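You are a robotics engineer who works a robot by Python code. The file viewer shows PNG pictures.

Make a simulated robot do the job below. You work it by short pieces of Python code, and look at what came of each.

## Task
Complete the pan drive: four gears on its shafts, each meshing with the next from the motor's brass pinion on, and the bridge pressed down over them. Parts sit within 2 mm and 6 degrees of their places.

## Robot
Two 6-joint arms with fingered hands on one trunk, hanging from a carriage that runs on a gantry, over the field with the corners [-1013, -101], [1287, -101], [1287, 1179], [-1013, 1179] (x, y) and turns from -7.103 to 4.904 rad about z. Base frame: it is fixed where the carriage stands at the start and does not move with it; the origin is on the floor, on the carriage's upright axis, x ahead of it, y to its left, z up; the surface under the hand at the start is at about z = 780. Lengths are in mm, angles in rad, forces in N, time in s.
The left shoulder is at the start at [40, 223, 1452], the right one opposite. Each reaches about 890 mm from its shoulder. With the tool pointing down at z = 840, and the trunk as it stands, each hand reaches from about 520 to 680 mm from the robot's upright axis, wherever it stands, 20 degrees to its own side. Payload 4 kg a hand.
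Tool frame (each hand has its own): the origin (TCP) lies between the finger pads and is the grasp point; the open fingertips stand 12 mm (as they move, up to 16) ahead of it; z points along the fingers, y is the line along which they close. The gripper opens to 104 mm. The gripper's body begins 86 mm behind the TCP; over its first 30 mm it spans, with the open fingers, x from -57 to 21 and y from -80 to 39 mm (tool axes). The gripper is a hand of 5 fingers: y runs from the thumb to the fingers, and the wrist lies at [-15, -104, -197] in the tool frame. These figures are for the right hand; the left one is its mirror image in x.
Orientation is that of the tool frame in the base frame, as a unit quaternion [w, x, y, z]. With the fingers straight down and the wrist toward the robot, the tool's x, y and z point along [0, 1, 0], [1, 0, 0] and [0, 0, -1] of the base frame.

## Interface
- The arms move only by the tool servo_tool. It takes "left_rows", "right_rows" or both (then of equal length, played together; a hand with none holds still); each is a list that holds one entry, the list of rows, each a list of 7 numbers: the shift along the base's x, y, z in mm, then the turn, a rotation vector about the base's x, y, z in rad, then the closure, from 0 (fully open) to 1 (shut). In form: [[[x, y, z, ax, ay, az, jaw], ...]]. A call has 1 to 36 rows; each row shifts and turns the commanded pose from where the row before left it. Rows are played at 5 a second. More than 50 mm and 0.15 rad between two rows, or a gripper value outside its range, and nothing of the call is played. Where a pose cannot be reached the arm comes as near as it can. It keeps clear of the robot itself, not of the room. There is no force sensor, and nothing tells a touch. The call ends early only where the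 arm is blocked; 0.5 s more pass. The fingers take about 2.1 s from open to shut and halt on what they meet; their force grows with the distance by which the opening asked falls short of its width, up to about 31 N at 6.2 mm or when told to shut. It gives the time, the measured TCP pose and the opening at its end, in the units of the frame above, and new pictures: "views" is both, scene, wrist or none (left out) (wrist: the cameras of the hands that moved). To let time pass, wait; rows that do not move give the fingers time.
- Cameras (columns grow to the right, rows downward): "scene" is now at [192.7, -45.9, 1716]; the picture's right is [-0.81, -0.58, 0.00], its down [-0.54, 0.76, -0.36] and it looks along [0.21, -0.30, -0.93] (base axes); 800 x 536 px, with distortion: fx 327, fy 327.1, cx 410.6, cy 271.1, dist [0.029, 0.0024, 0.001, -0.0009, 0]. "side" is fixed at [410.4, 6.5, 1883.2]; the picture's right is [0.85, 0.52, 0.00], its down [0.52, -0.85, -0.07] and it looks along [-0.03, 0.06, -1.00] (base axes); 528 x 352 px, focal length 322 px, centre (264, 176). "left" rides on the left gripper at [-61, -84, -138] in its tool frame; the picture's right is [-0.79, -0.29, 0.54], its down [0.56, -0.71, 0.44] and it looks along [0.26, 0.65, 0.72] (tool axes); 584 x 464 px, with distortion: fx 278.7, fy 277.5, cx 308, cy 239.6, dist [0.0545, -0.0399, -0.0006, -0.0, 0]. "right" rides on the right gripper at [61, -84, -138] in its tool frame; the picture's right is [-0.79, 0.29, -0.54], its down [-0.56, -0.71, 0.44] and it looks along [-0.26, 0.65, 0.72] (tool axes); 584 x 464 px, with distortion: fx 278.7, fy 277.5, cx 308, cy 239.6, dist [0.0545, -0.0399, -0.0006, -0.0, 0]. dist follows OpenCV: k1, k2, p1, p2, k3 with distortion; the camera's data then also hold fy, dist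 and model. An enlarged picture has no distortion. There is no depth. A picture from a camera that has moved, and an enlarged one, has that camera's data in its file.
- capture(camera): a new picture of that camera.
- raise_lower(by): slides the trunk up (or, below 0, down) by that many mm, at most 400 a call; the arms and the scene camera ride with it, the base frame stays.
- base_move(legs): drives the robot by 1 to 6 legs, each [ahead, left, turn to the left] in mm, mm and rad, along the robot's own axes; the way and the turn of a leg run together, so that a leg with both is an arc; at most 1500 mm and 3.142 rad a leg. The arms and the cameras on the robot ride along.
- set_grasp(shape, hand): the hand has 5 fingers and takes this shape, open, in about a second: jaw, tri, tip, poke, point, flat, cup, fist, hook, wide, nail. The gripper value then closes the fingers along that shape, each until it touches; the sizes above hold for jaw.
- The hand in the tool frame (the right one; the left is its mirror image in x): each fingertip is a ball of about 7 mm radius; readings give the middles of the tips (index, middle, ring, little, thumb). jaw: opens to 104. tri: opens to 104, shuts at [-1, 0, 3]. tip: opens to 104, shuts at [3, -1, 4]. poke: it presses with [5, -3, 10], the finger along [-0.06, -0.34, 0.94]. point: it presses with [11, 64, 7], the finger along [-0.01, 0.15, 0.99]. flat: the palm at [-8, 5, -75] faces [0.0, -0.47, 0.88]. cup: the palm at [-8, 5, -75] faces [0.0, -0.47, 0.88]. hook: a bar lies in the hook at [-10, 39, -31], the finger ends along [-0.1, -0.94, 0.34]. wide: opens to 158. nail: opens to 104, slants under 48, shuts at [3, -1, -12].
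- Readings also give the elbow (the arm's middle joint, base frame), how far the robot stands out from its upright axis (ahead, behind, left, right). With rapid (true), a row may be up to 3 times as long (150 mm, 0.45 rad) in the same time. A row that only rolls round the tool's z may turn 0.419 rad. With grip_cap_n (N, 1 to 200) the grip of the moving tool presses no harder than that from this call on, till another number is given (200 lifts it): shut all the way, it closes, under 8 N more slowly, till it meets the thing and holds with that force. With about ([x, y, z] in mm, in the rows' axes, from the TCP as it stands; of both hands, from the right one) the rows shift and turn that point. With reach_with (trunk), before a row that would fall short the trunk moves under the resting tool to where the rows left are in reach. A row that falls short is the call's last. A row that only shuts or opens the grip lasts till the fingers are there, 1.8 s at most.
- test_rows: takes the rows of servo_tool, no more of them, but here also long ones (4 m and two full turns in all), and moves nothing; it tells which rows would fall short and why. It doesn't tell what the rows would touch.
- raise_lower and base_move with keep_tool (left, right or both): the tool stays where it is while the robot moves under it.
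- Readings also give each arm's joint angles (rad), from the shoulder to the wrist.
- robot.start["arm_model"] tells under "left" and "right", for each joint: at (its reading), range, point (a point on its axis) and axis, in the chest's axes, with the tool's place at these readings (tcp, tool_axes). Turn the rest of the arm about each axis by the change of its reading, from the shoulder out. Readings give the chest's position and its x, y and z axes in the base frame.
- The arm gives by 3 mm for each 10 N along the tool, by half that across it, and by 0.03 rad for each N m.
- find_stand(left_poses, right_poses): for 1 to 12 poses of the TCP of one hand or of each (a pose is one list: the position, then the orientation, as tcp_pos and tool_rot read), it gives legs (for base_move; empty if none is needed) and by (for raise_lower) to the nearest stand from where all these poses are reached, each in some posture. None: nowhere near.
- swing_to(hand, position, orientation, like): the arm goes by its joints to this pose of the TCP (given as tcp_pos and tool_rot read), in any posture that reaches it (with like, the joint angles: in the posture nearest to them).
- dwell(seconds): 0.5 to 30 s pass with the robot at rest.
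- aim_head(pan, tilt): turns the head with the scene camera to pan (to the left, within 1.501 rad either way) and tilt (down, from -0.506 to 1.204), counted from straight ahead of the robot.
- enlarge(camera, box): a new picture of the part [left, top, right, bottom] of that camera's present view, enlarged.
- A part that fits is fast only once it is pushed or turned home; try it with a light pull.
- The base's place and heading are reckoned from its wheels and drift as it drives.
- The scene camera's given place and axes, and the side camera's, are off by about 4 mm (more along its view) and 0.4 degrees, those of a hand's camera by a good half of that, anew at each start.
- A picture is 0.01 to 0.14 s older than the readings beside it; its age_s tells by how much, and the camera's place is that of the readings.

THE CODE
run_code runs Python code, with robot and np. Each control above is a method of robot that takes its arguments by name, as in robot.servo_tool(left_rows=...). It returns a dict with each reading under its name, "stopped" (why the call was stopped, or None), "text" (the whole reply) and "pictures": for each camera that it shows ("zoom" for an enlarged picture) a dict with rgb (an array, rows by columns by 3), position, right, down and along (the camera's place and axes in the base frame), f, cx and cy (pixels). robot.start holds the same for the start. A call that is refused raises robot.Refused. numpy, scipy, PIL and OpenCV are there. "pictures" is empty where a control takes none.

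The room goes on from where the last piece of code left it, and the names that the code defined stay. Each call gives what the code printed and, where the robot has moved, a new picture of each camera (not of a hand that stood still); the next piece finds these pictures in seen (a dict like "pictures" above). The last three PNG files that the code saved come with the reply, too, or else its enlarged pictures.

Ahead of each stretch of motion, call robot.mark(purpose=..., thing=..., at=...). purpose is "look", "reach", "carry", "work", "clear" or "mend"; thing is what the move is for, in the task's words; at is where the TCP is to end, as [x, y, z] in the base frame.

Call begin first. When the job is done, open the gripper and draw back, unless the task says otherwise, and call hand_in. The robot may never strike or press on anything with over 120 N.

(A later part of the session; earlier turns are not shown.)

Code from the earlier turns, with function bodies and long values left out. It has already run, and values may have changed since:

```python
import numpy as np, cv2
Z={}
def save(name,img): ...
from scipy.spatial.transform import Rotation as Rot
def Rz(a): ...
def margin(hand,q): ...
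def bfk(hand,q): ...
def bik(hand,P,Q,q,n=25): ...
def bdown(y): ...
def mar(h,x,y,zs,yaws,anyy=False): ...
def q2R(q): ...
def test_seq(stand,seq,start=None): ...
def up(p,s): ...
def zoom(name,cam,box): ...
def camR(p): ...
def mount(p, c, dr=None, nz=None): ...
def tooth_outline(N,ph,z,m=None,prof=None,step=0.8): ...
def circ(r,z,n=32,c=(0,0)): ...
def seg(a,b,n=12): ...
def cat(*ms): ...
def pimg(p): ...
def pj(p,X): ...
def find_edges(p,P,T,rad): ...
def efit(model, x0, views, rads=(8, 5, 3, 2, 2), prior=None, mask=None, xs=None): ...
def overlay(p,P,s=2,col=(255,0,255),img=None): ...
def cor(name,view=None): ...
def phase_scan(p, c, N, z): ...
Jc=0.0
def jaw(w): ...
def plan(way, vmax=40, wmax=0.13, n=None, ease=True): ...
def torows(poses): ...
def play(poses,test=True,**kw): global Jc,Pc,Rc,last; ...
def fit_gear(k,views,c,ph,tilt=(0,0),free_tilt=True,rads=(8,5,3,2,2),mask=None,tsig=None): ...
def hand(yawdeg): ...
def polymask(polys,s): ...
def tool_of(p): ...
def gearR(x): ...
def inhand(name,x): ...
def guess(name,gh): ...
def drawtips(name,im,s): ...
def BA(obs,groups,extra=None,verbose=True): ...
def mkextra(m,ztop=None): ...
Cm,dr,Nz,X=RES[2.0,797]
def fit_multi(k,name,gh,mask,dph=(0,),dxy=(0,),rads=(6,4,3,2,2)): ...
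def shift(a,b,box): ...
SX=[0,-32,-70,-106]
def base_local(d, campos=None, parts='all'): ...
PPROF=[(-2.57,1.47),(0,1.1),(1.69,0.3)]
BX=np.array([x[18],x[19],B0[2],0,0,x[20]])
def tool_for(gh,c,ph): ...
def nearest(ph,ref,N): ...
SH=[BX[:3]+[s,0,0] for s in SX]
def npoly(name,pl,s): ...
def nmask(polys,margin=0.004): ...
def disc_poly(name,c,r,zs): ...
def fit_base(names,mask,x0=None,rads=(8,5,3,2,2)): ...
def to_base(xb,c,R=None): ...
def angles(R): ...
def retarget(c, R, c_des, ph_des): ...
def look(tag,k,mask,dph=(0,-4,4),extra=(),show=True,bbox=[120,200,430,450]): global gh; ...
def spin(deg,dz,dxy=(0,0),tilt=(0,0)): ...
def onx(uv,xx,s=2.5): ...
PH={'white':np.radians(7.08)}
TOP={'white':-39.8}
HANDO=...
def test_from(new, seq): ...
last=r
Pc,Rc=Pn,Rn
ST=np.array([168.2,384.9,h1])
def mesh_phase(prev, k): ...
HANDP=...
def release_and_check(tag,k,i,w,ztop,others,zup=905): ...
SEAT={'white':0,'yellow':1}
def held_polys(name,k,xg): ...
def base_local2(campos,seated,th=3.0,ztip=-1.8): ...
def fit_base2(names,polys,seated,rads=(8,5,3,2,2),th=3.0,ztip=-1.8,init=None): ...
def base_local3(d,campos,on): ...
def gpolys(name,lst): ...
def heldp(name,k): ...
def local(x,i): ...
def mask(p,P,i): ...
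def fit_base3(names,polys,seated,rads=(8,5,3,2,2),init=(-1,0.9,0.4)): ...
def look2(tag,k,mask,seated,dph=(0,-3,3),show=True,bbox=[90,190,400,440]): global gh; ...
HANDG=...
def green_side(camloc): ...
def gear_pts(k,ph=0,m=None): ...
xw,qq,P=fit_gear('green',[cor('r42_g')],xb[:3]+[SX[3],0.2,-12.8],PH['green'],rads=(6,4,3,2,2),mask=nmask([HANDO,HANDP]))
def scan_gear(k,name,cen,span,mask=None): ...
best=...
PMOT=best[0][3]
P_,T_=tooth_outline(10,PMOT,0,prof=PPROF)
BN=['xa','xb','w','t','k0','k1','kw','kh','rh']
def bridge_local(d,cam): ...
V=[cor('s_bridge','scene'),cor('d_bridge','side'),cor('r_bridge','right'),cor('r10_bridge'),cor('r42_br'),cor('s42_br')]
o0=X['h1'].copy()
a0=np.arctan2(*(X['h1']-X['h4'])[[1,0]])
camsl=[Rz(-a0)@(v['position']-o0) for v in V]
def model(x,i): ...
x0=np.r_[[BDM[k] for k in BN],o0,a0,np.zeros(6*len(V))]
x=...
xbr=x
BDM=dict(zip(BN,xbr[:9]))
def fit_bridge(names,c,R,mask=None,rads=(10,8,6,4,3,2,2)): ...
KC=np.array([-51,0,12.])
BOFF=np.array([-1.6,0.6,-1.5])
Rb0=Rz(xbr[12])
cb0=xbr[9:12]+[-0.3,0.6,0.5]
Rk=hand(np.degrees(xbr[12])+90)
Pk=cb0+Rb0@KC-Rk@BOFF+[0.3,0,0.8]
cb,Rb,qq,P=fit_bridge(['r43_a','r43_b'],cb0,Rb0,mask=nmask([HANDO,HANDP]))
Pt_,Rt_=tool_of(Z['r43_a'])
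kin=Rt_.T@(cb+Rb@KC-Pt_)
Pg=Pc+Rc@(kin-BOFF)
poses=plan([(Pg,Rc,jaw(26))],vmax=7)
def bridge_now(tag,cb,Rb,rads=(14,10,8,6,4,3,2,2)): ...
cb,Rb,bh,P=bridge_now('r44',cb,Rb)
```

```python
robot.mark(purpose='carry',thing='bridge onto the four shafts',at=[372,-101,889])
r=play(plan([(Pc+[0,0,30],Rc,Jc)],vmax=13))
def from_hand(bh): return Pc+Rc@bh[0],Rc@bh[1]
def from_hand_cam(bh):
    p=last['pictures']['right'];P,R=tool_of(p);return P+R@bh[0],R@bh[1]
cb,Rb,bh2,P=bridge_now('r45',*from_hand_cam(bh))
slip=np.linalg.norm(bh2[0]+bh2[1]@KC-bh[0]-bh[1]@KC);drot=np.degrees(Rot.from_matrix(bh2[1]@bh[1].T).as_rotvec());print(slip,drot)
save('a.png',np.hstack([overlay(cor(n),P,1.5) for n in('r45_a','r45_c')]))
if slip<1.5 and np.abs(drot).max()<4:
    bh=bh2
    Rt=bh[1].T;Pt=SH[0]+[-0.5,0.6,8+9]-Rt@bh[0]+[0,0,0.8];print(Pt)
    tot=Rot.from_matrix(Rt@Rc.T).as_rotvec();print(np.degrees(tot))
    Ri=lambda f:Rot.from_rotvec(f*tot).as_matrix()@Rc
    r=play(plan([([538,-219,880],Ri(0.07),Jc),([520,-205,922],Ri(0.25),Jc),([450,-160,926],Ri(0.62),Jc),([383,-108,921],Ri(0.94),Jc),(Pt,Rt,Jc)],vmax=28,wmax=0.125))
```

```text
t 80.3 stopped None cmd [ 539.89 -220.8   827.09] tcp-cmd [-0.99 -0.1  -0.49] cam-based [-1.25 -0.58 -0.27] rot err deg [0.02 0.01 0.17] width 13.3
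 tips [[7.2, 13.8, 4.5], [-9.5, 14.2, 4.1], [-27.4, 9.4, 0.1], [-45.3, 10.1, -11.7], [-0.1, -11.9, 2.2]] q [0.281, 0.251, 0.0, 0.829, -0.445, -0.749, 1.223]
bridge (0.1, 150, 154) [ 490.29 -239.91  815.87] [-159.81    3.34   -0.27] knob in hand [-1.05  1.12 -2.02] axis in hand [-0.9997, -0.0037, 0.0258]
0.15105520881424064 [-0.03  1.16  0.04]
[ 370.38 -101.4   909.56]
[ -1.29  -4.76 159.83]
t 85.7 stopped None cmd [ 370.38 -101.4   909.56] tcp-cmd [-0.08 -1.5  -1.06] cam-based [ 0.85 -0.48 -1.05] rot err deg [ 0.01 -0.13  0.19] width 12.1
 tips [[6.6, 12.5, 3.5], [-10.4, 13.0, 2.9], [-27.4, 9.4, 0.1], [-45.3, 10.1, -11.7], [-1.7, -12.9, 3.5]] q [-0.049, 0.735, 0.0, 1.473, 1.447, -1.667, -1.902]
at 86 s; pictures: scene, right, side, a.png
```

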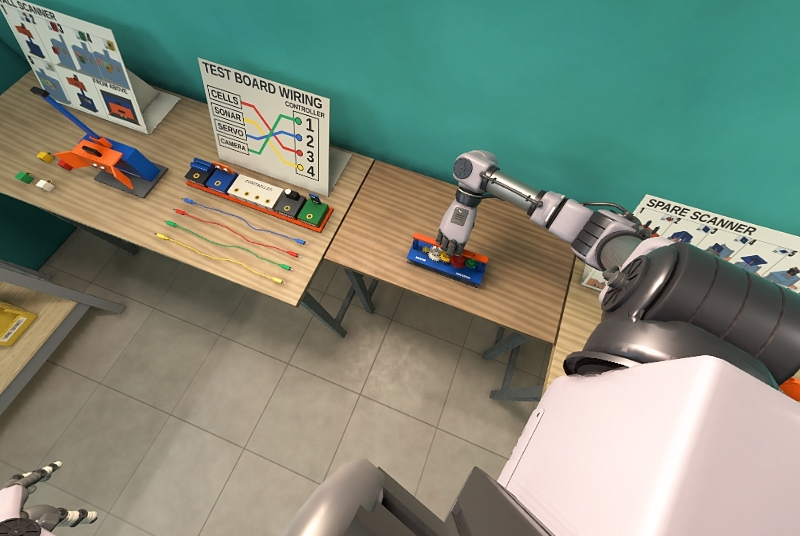

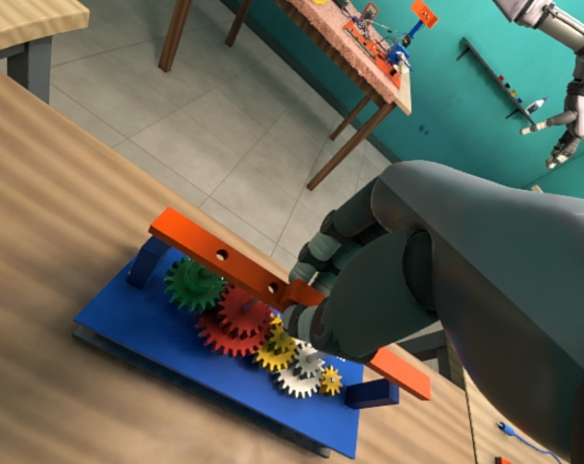

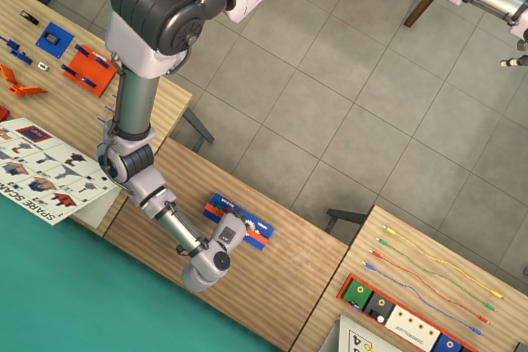

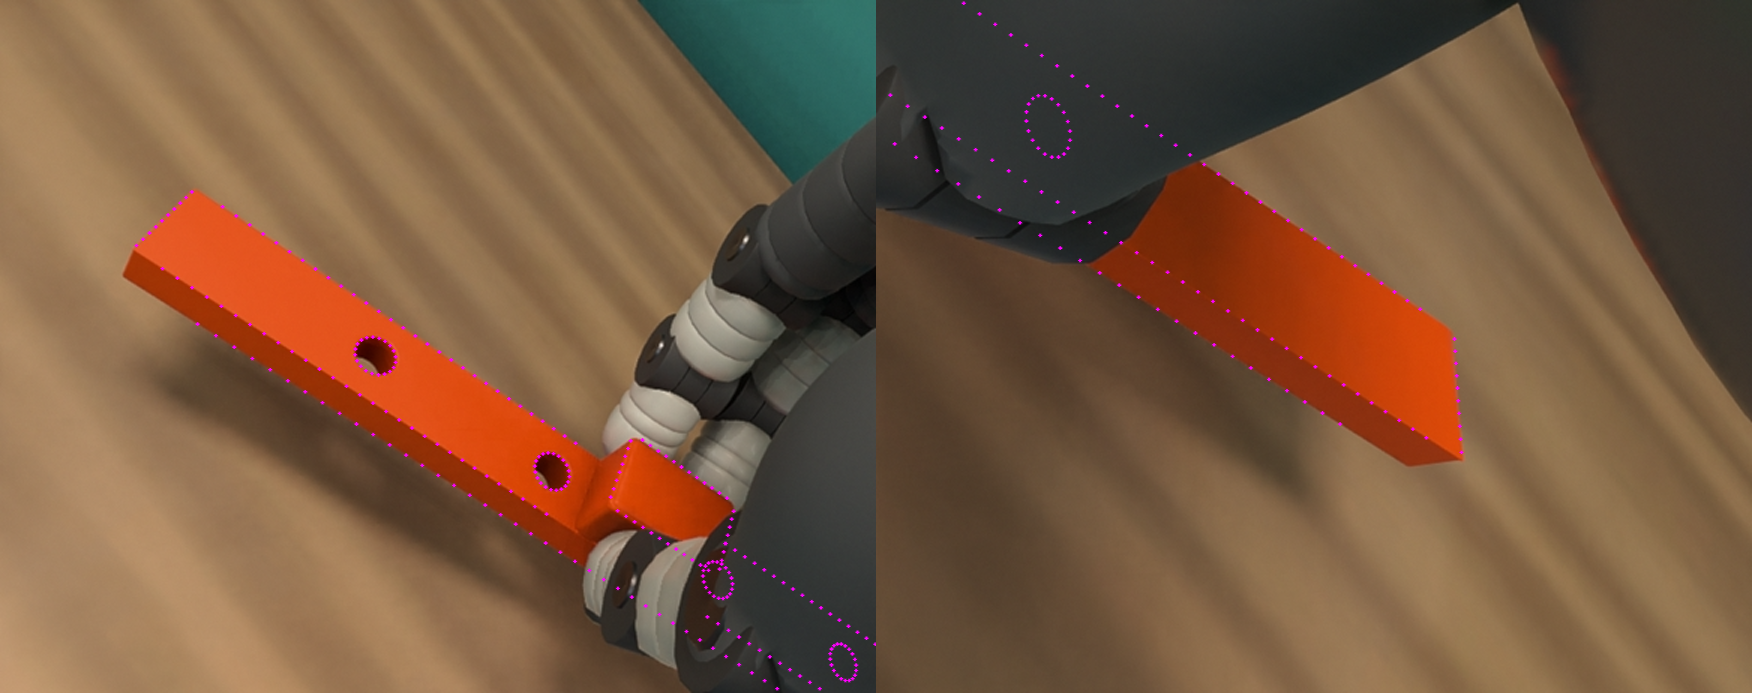

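```python
print(last['right_elbow'])
def bridge_poly(name,cb,Rb):
    p=cor(name);out=[]
    for box in ([(-144,72),(-8,8),(-8,0)],[(-63,-39),(-8,8),(0,12)]):
        P=np.array([[a,b,c] for a in box[0] for b in box[1] for c in box[2]],float)@Rb.T+cb;D=P-p['position'];u=np.c_[D@p['right'],D@p['down']]/(D@p['along'])[:,None]
        out.append(cv2.convexHull((u*1000).astype(np.float32))[:,0,:].astype(float)/1000)
    return out
ALL=['white','yellow','red','green']
def look_bridge(tag,show=True,init=(0,0.5,0.3)):
    global bh
    cb,Rb,bh2,P=bridge_now(tag,*from_hand_cam(bh))
    print(' moved in hand',bh2[0]+bh2[1]@KC-bh[0]-bh[1]@KC,np.degrees(Rot.from_matrix(bh2[1]@bh[1].T).as_rotvec()));bh=bh2
    zoom(tag+'_b1','right',[70,200,290,380]);zoom(tag+'_b2','right',[230,300,440,464])
    xb,qb,Pb=fit_base3([tag+'_b1',tag+'_b2'],[HANDO,HANDP,HANDG]+bridge_poly(tag+'_a',cb,Rb),ALL,rads=(12,8,5,3,2,2),init=np.array(init))
    c,R=to_base(xb,cb,Rb)
    print(' base',qb,xb[:3]-BX[:3],np.degrees(xb[3:6]),[(xb[6+4*j:9+4*j].round(1).tolist(),round(np.degrees(xb[9+4*j]),1)) for j in range(4)])
    print(' HAND CAM: bridge h1',c,'h4',c+R@[-106,0,0]+[106,0,0],'angles',angles(R))
    if show: save('a.png',np.hstack([overlay(cor(n),Pb,1.5,img=overlay(cor(n),P,1.5,col=(0,255,0))) for n in(tag+'_b1',tag+'_b2')]))
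    return c,R,xb
c,R,xb=look_bridge('r46')
zoom('s46','scene',[402,222,494,292]);save('b.png',up(Z['s46'],2))
```

```text
[114.9, -68.4, 1196.0]
bridge (0.19, 152, 153) [ 424.   -101.18  899.08] [ 0.2   3.28 -0.41] knob in hand [-1.36 -0.32 -1.71] axis in hand [-0.9998, 0.0008, 0.0211]
 moved in hand [-0.31 -1.44  0.31] [-3.11 -0.26 -0.18]
 base (0.18, 638, 682) [1.17 0.51 0.55] [-0.21  0.12 -0.09] [([0.0, -0.3, 0.0], np.float64(-20.3)), ([-0.1, -0.0, -0.1], np.float64(-4.8)), ([-0.0, -0.4, 0.1], np.float64(-5.6)), ([-0.2, -0.3, -0.0], np.float64(10.3))]
 HAND CAM: bridge h1 [-0.07 -0.69 16.63] h4 [-0.07 -1.21 15.62] angles [ 0.3   3.49 -0.52]
at 86 s; pictures: a.png, b.png
```

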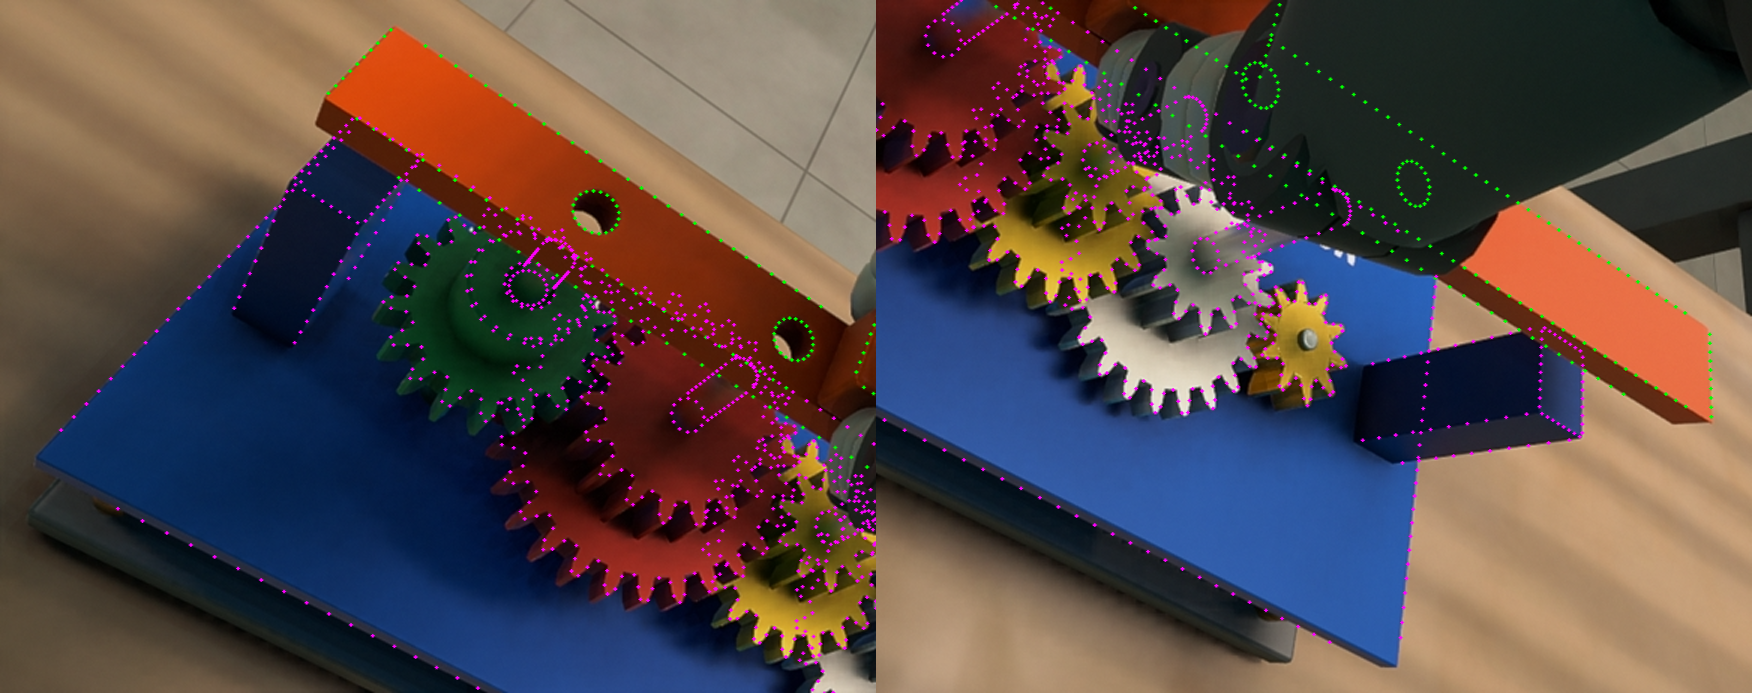

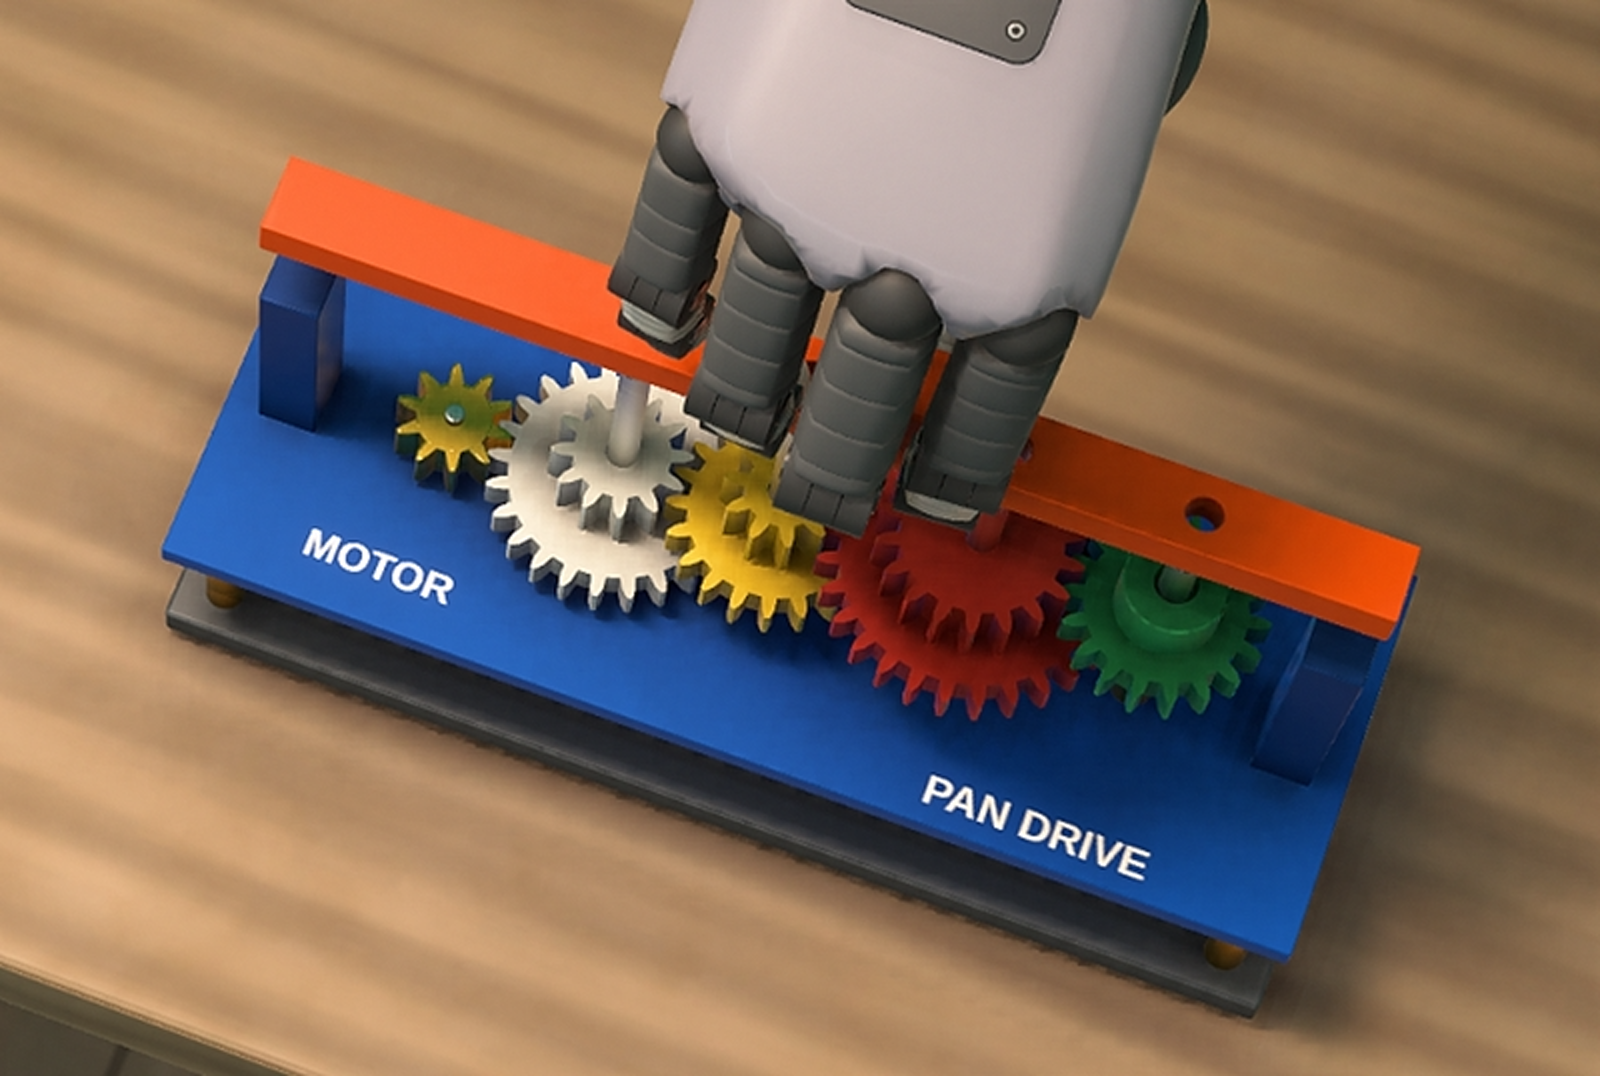

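```python
def cam_in_base(name,xb):
    q=dict(cor(name));Rb_=Rot.from_rotvec(xb[3:6]).as_matrix();q['position']=Rb_.T@(q['position']-xb[:3])
    for a in('right','down','along'): q[a]=Rb_.T@q[a]
    return q
def joint_bridge(tag,sname,c,R,xb,spoly,show=True):
    bp=bridge_poly(sname,BX[:3]+c,R)
    xs_,qs,Ps=fit_base3([sname],[spoly]+bp,ALL,rads=(12,8,5,3,2,2),init=np.array([-0.6,0,0.3]))
    V=[cam_in_base(tag+'_a',xb),cam_in_base(tag+'_c',xb),cam_in_base(sname,xs_)]
    L=[bridge_local(BDM,R.T@(v['position']-c)) for v in V];ms=[nmask([HANDO,HANDP,HANDG])]*2+[nmask([spoly],0.001)]
    def model(x,i):
        Rr=Rot.from_rotvec(x[3:]).as_matrix()@R;return (L[i][0]-KC)@Rr.T+x[:3],L[i][1]@Rr.T
    x,qq=efit(model,np.r_[c+R@KC,0,0,0],V,(4,3,2,2),mask=lambda p,P,i:ms[i](p,P,i),xs=[1,1,1,.01,.01,.01])
    R2=Rot.from_rotvec(x[3:]).as_matrix()@R;c2=x[:3]-R2@KC
    print(' scene base',qs,xs_[:3]-BX[:3],'JOINT',qq,'h1',c2,'h4',c2+R2@[-106,0,0]+[106,0,0],'angles',angles(R2))
    if show: save('b.png',overlay(V[2],model(x,2)[0],2,col=(0,255,0),img=overlay(cor(sname),Ps[::2],2)))
    return c2,R2
SP=npoly('s46',[(690,-200),(1260,-200),(1210,30),(1090,320),(1040,420),(1010,515),(975,530),(895,510),(865,540),(770,510),(775,455),(685,420),(690,360),(620,335),(605,285),(660,100)],2)
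c2,R2=joint_bridge('r46','s46',c,R,xb,SP)
```

```text
scene base (0.15, 593, 646) [-1.    0.15  1.01] JOINT (0.3, 334, 340) h1 [-0.   -0.72 16.65] h4 [ 0.   -1.29 15.74] angles [ 0.32  3.07 -0.47]
at 86 s; pictures: b.png
```

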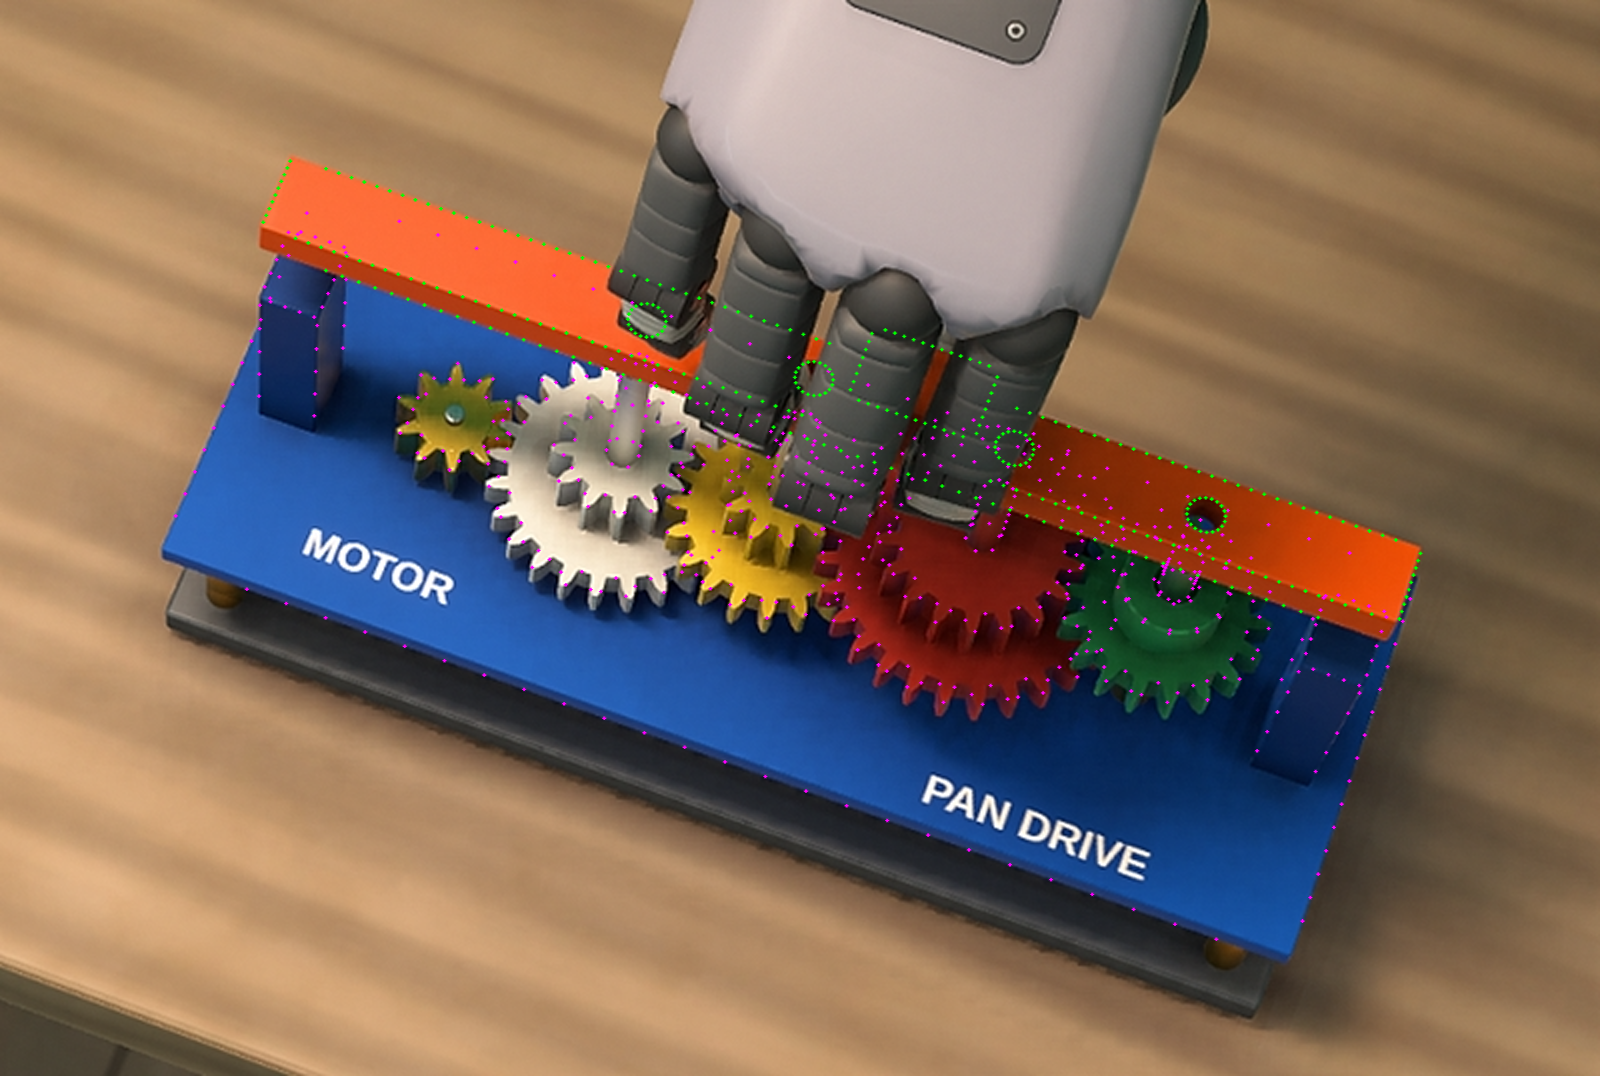

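```python
MID=np.array([-53,0,0.])
def retarget_b(c,R,ztop,gain=1.0):
    g=Pc+Rc@(bh[0]+bh[1]@MID);Rn=Rot.from_rotvec(gain*Rot.from_matrix(R.T).as_rotvec()).as_matrix()@Rc
    d=MID+[0,0,ztop]-(c+R@MID);d[:2]*=gain
    return g+d-Rn@(bh[0]+bh[1]@MID),Rn
Pt,Rt=retarget_b(c2,R2,10.5)
r=play(plan([(Pt,Rt,Jc)],n=3,ease=False))
c,R,xb=look_bridge('r47',show=False)
zoom('s47','scene',[402,222,494,292])
SP=npoly('s46',[(670,-200),(1290,-200),(1230,30),(1110,320),(1060,420),(1020,535),(975,550),(895,540),(865,560),(760,530),(760,475),(675,440),(680,380),(605,355),(595,285),(640,100)],2)
c2,R2=joint_bridge('r47','s47',c,R,xb,SP)
```

```text
t 86.8 stopped None cmd [370.46 -99.84 903.86] tcp-cmd [-0.36 -1.16 -0.66] cam-based [ 0.38 -2.81 -1.42] rot err deg [ 0.21 -0.02  0.5 ] width 12.1
 tips [[6.6, 12.5, 3.5], [-10.4, 13.0, 2.9], [-27.4, 9.4, 0.1], [-45.3, 10.1, -11.7], [-1.7, -12.9, 3.5]] q [-0.063, 0.717, 0.0, 1.508, 1.382, -1.651, -1.876]
bridge (0.19, 146, 152) [ 423.09 -101.56  892.91] [0.2  0.38 0.09] knob in hand [-1.34 -0.35 -1.74] axis in hand [-0.9999, 0.0018, 0.0214]
 moved in hand [ 0.03 -0.03 -0.03] [ 0.1   0.01 -0.06]
 base (0.17, 505, 537) [-0.07 -0.54  0.13] [-0.2   0.14 -0.08] [([0.0, -0.3, -0.0], np.float64(-20.2)), ([0.0, -0.1, -0.1], np.float64(-5.2)), ([-0.0, -0.4, 0.1], np.float64(-5.6)), ([-0.2, -0.3, -0.1], np.float64(10.2))]
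 HAND CAM: bridge h1 [ 0.25 -0.   10.88] h4 [ 0.25 -0.53 10.76] angles [ 0.28  0.58 -0.05]
 scene base (0.17, 515, 550) [-0.91  0.08  1.04] JOINT (0.25, 326, 333) h1 [ 0.32 -0.04 10.91] h4 [ 0.31 -0.6  10.87] angles [ 0.3   0.27 -0.01]
at 87 s; pictures: scene, right, side, b.png
```

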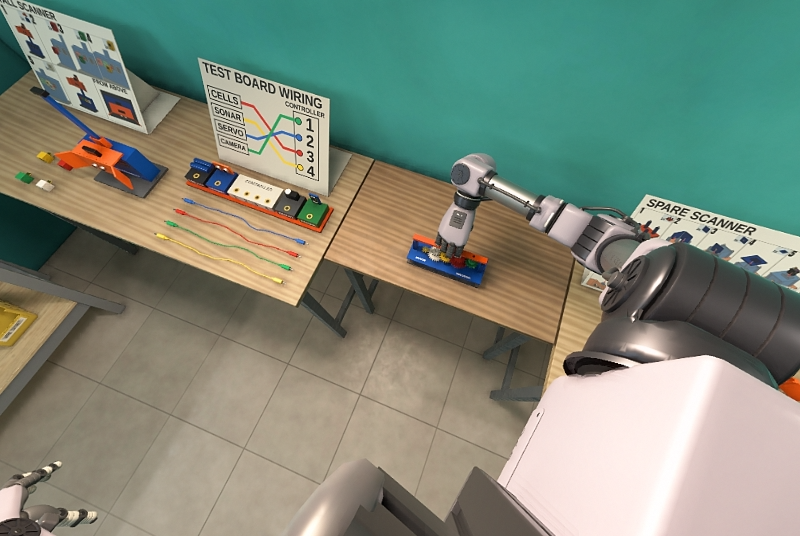

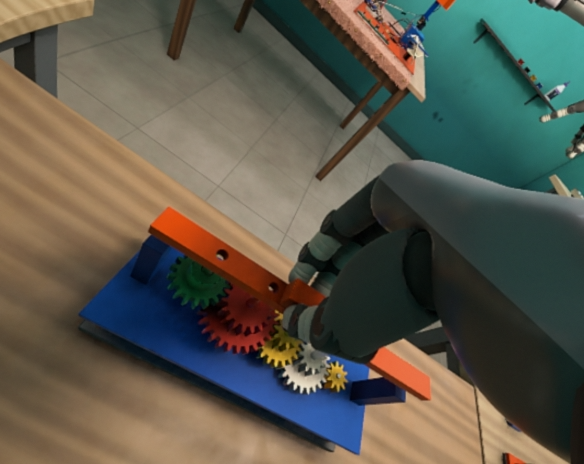

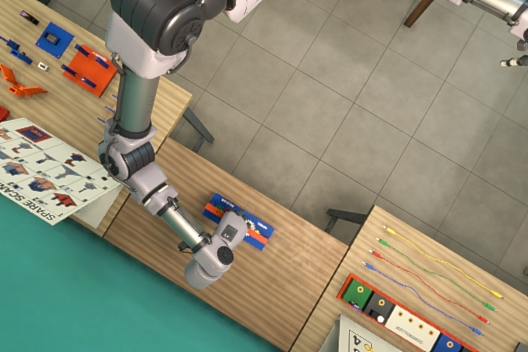

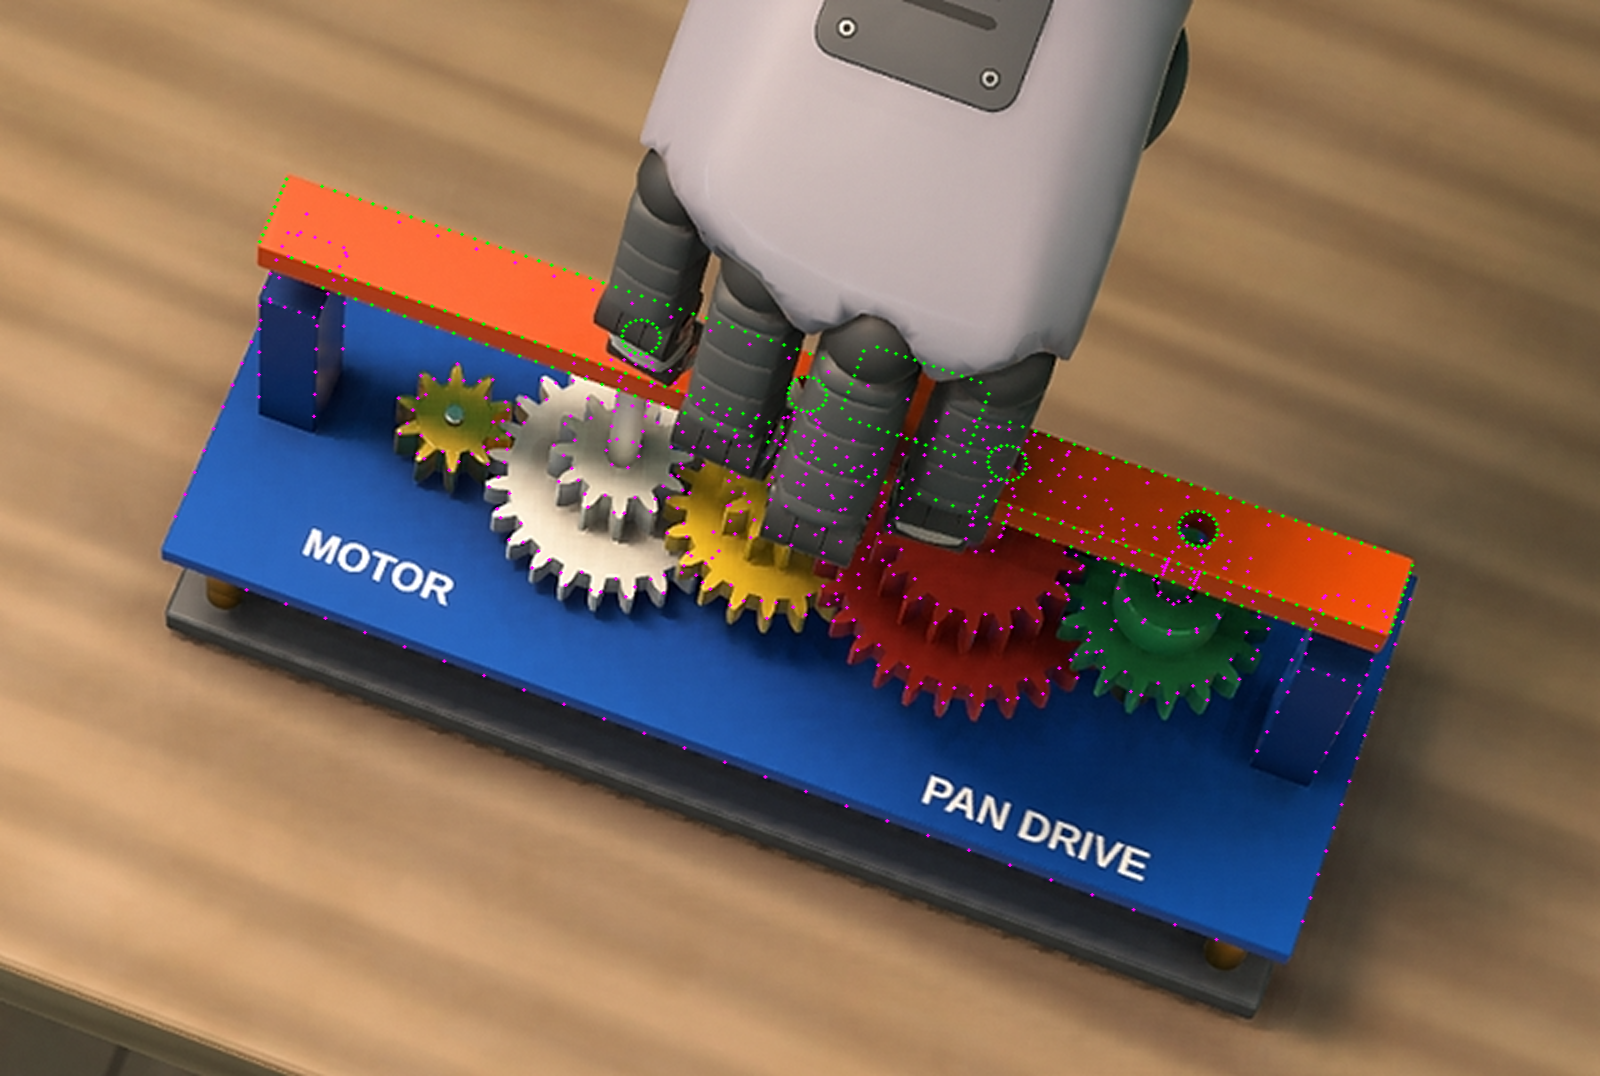

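```python
Pt,Rt=retarget_b(c2,R2,9.5,gain=0.7)
r=play([(Pt,Rt,Jc)]+[(Pt-[0,0,d],Rt,Jc) for d in (1.7,3.4,5.1,6.8)])
c,R,xb=look_bridge('r48',show=False)
zoom('s48','scene',[402,222,494,292])
SP=npoly('s46',[(670,-200),(1290,-200),(1230,30),(1110,320),(1060,420),(1015,570),(975,590),(895,580),(860,600),(750,570),(750,510),(665,475),(670,420),(595,395),(585,300),(630,100)],2)
c2,R2=joint_bridge('r48','s48',c,R,xb,SP)
```

```text
t 88.2 stopped None cmd [370.24 -99.59 895.67] tcp-cmd [-0.54 -2.01  0.13] cam-based [-0.49 -1.42 -0.43] rot err deg [ 0.17 -0.37  0.13] width 10.5
 tips [[7.2, 12.8, 3.8], [-10.4, 13.0, 2.9], [-27.4, 9.4, 0.1], [-45.3, 10.1, -11.7], [-1.7, -12.9, 3.5]] q [-0.063, 0.7, 0.0, 1.492, 1.36, -1.637, -1.887]
bridge (0.13, 152, 153) [ 422.92 -101.1   886.3 ] [-0.   -1.58 -1.04] knob in hand [-1.27 -0.15 -1.44] axis in hand [-1.0002, 0.005, 0.0058]
 moved in hand [0.07 0.2  0.3 ] [ 1.49 -0.89 -0.2 ]
 base (0.14, 427, 447) [-0.09 -0.6   1.01] [0.04 0.06 0.04] [([0.0, -0.2, 0.0], np.float64(-20.2)), ([-0.0, 0.0, -0.0], np.float64(-5.0)), ([0.0, -0.2, 0.1], np.float64(-5.6)), ([-0.2, -0.0, -0.1], np.float64(10.2))]
 HAND CAM: bridge h1 [0.14 0.56 3.39] h4 [0.14 0.62 1.33] angles [-0.05 -1.62 -1.1 ]
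 scene base (0.13, 402, 423) [-0.88  0.17  1.19] JOINT (0.23, 321, 328) h1 [0.2  0.52 3.46] h4 [0.21 0.52 1.5 ] angles [-0.02 -1.82 -1.05]
at 88 s; pictures: scene, right, side, b.png
```

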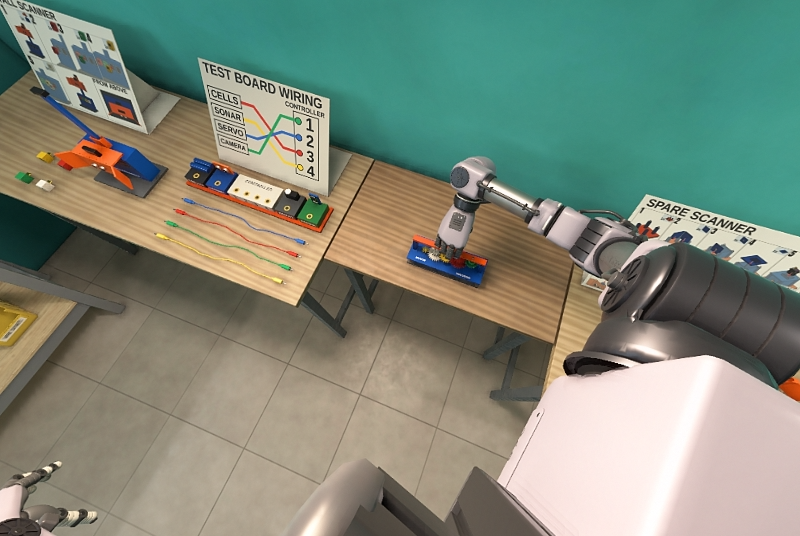

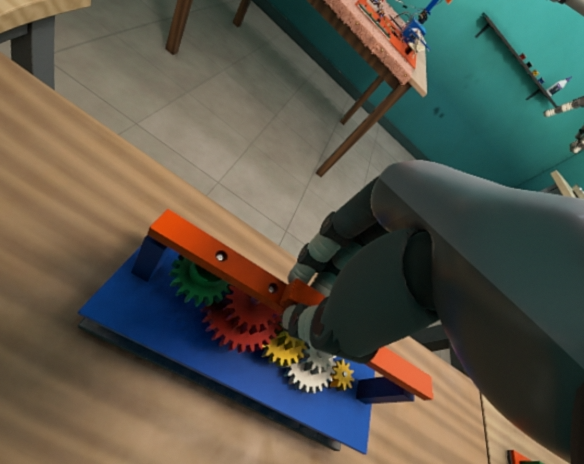

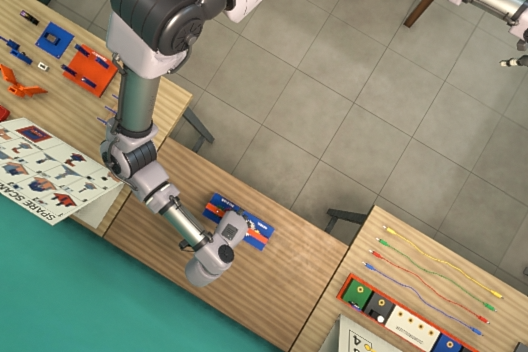

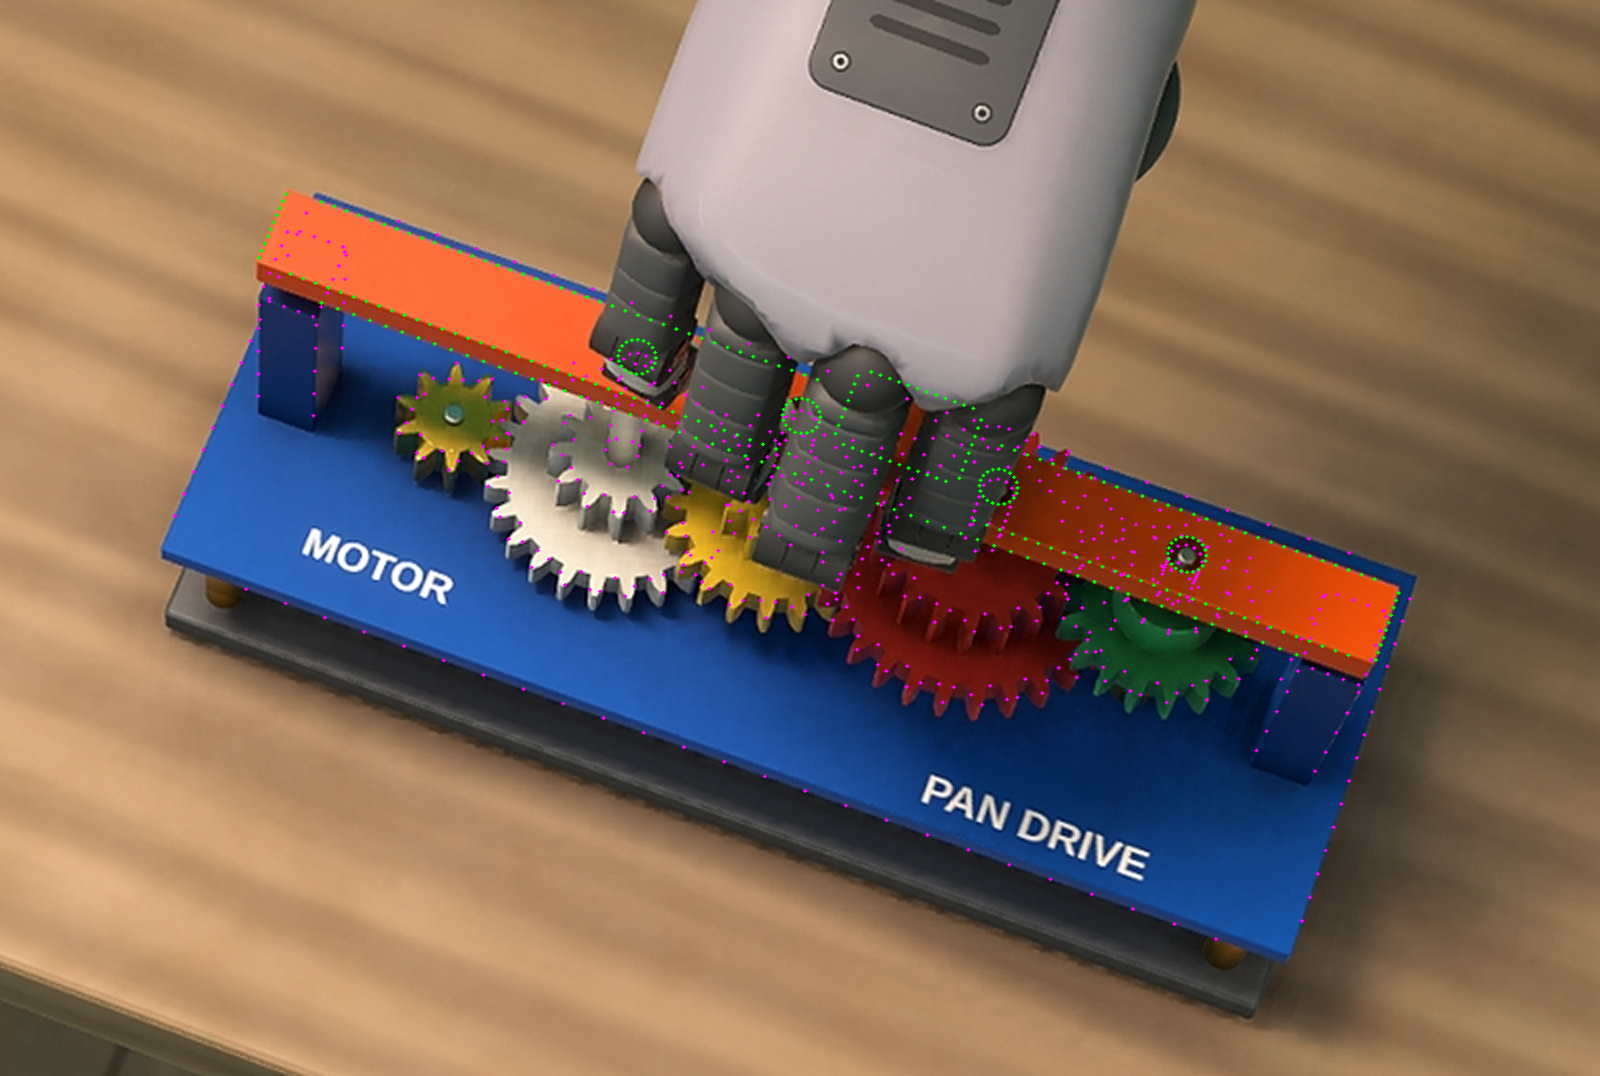

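```python
def nudge(d,tilt=(0,0,0)):
    m=bh[0]+bh[1]@MID;g=Pc+Rc@m;Rn=Rot.from_rotvec(np.radians(tilt)).as_matrix()@Rc
    return g+np.array(d)-Rn@m,Rn
robot.mark(purpose='work',thing='press the bridge down onto its posts',at=(Pc+[0,0,-8]).tolist())
Pt,Rt=nudge([-0.1,-0.6,-1.5],(0.8,0.6,0))
r=play([(Pt,Rt,Jc)]+[(Pt-[0,0,d],Rt,Jc) for d in (1.6,3.2,4.8)])
c,R,xb=look_bridge('r49',show=False)
zoom('s49','scene',[402,222,494,292])
SP=npoly('s46',[(670,-200),(1290,-200),(1230,30),(1110,320),(1055,420),(1005,570),(970,610),(885,600),(850,625),(740,595),(740,530),(655,495),(660,440),(590,415),(580,300),(625,100)],2)
c2,R2=joint_bridge('r49','s49',c,R,xb,SP)
```

```text
t 89.3 stopped None cmd [ 370.25 -100.34  889.37] tcp-cmd [-0.75 -1.56  0.93] cam-based [ 1.4  -0.7   1.45] rot err deg [ 0.06 -0.05  0.15] width 12.1
 tips [[6.8, 13.7, 2.9], [-10.4, 13.0, 2.9], [-27.4, 9.4, 0.1], [-45.3, 10.1, -11.7], [0.1, -12.7, 3.3]] q [-0.035, 0.679, 0.0, 1.445, 1.344, -1.663, -1.904]
bridge (0.09, 142, 153) [ 424.13 -101.9   881.42] [-0.3  -1.2   0.17] knob in hand [-1.31 -0.26 -2.56] axis in hand [-1.0, 0.0005, 0.0115]
 moved in hand [-0.04 -0.11 -1.12] [0.29 0.33 0.25]
 base (0.17, 351, 367) [ 0.85 -0.38  1.61] [-0.12  0.07 -0.03] [([0.0, 0.0, 0.0], np.float64(-24.0)), ([-0.0, -0.0, -0.9], np.float64(-10.3)), ([0.0, -0.2, 0.0], np.float64(-5.6)), ([-0.2, -0.1, -0.1], np.float64(10.3))]
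 HAND CAM: bridge h1 [ 0.42 -0.46 -2.1 ] h4 [ 0.41  0.05 -1.97] angles [-0.27 -1.08  0.09]
 scene base (0.14, 367, 383) [-1.    0.07  1.22] JOINT (0.25, 305, 324) h1 [ 0.39 -0.41 -2.2 ] h4 [ 0.38  0.4  -2.54] angles [-0.44 -0.92 -0.16]
at 89 s; pictures: scene, right, side, b.png
```

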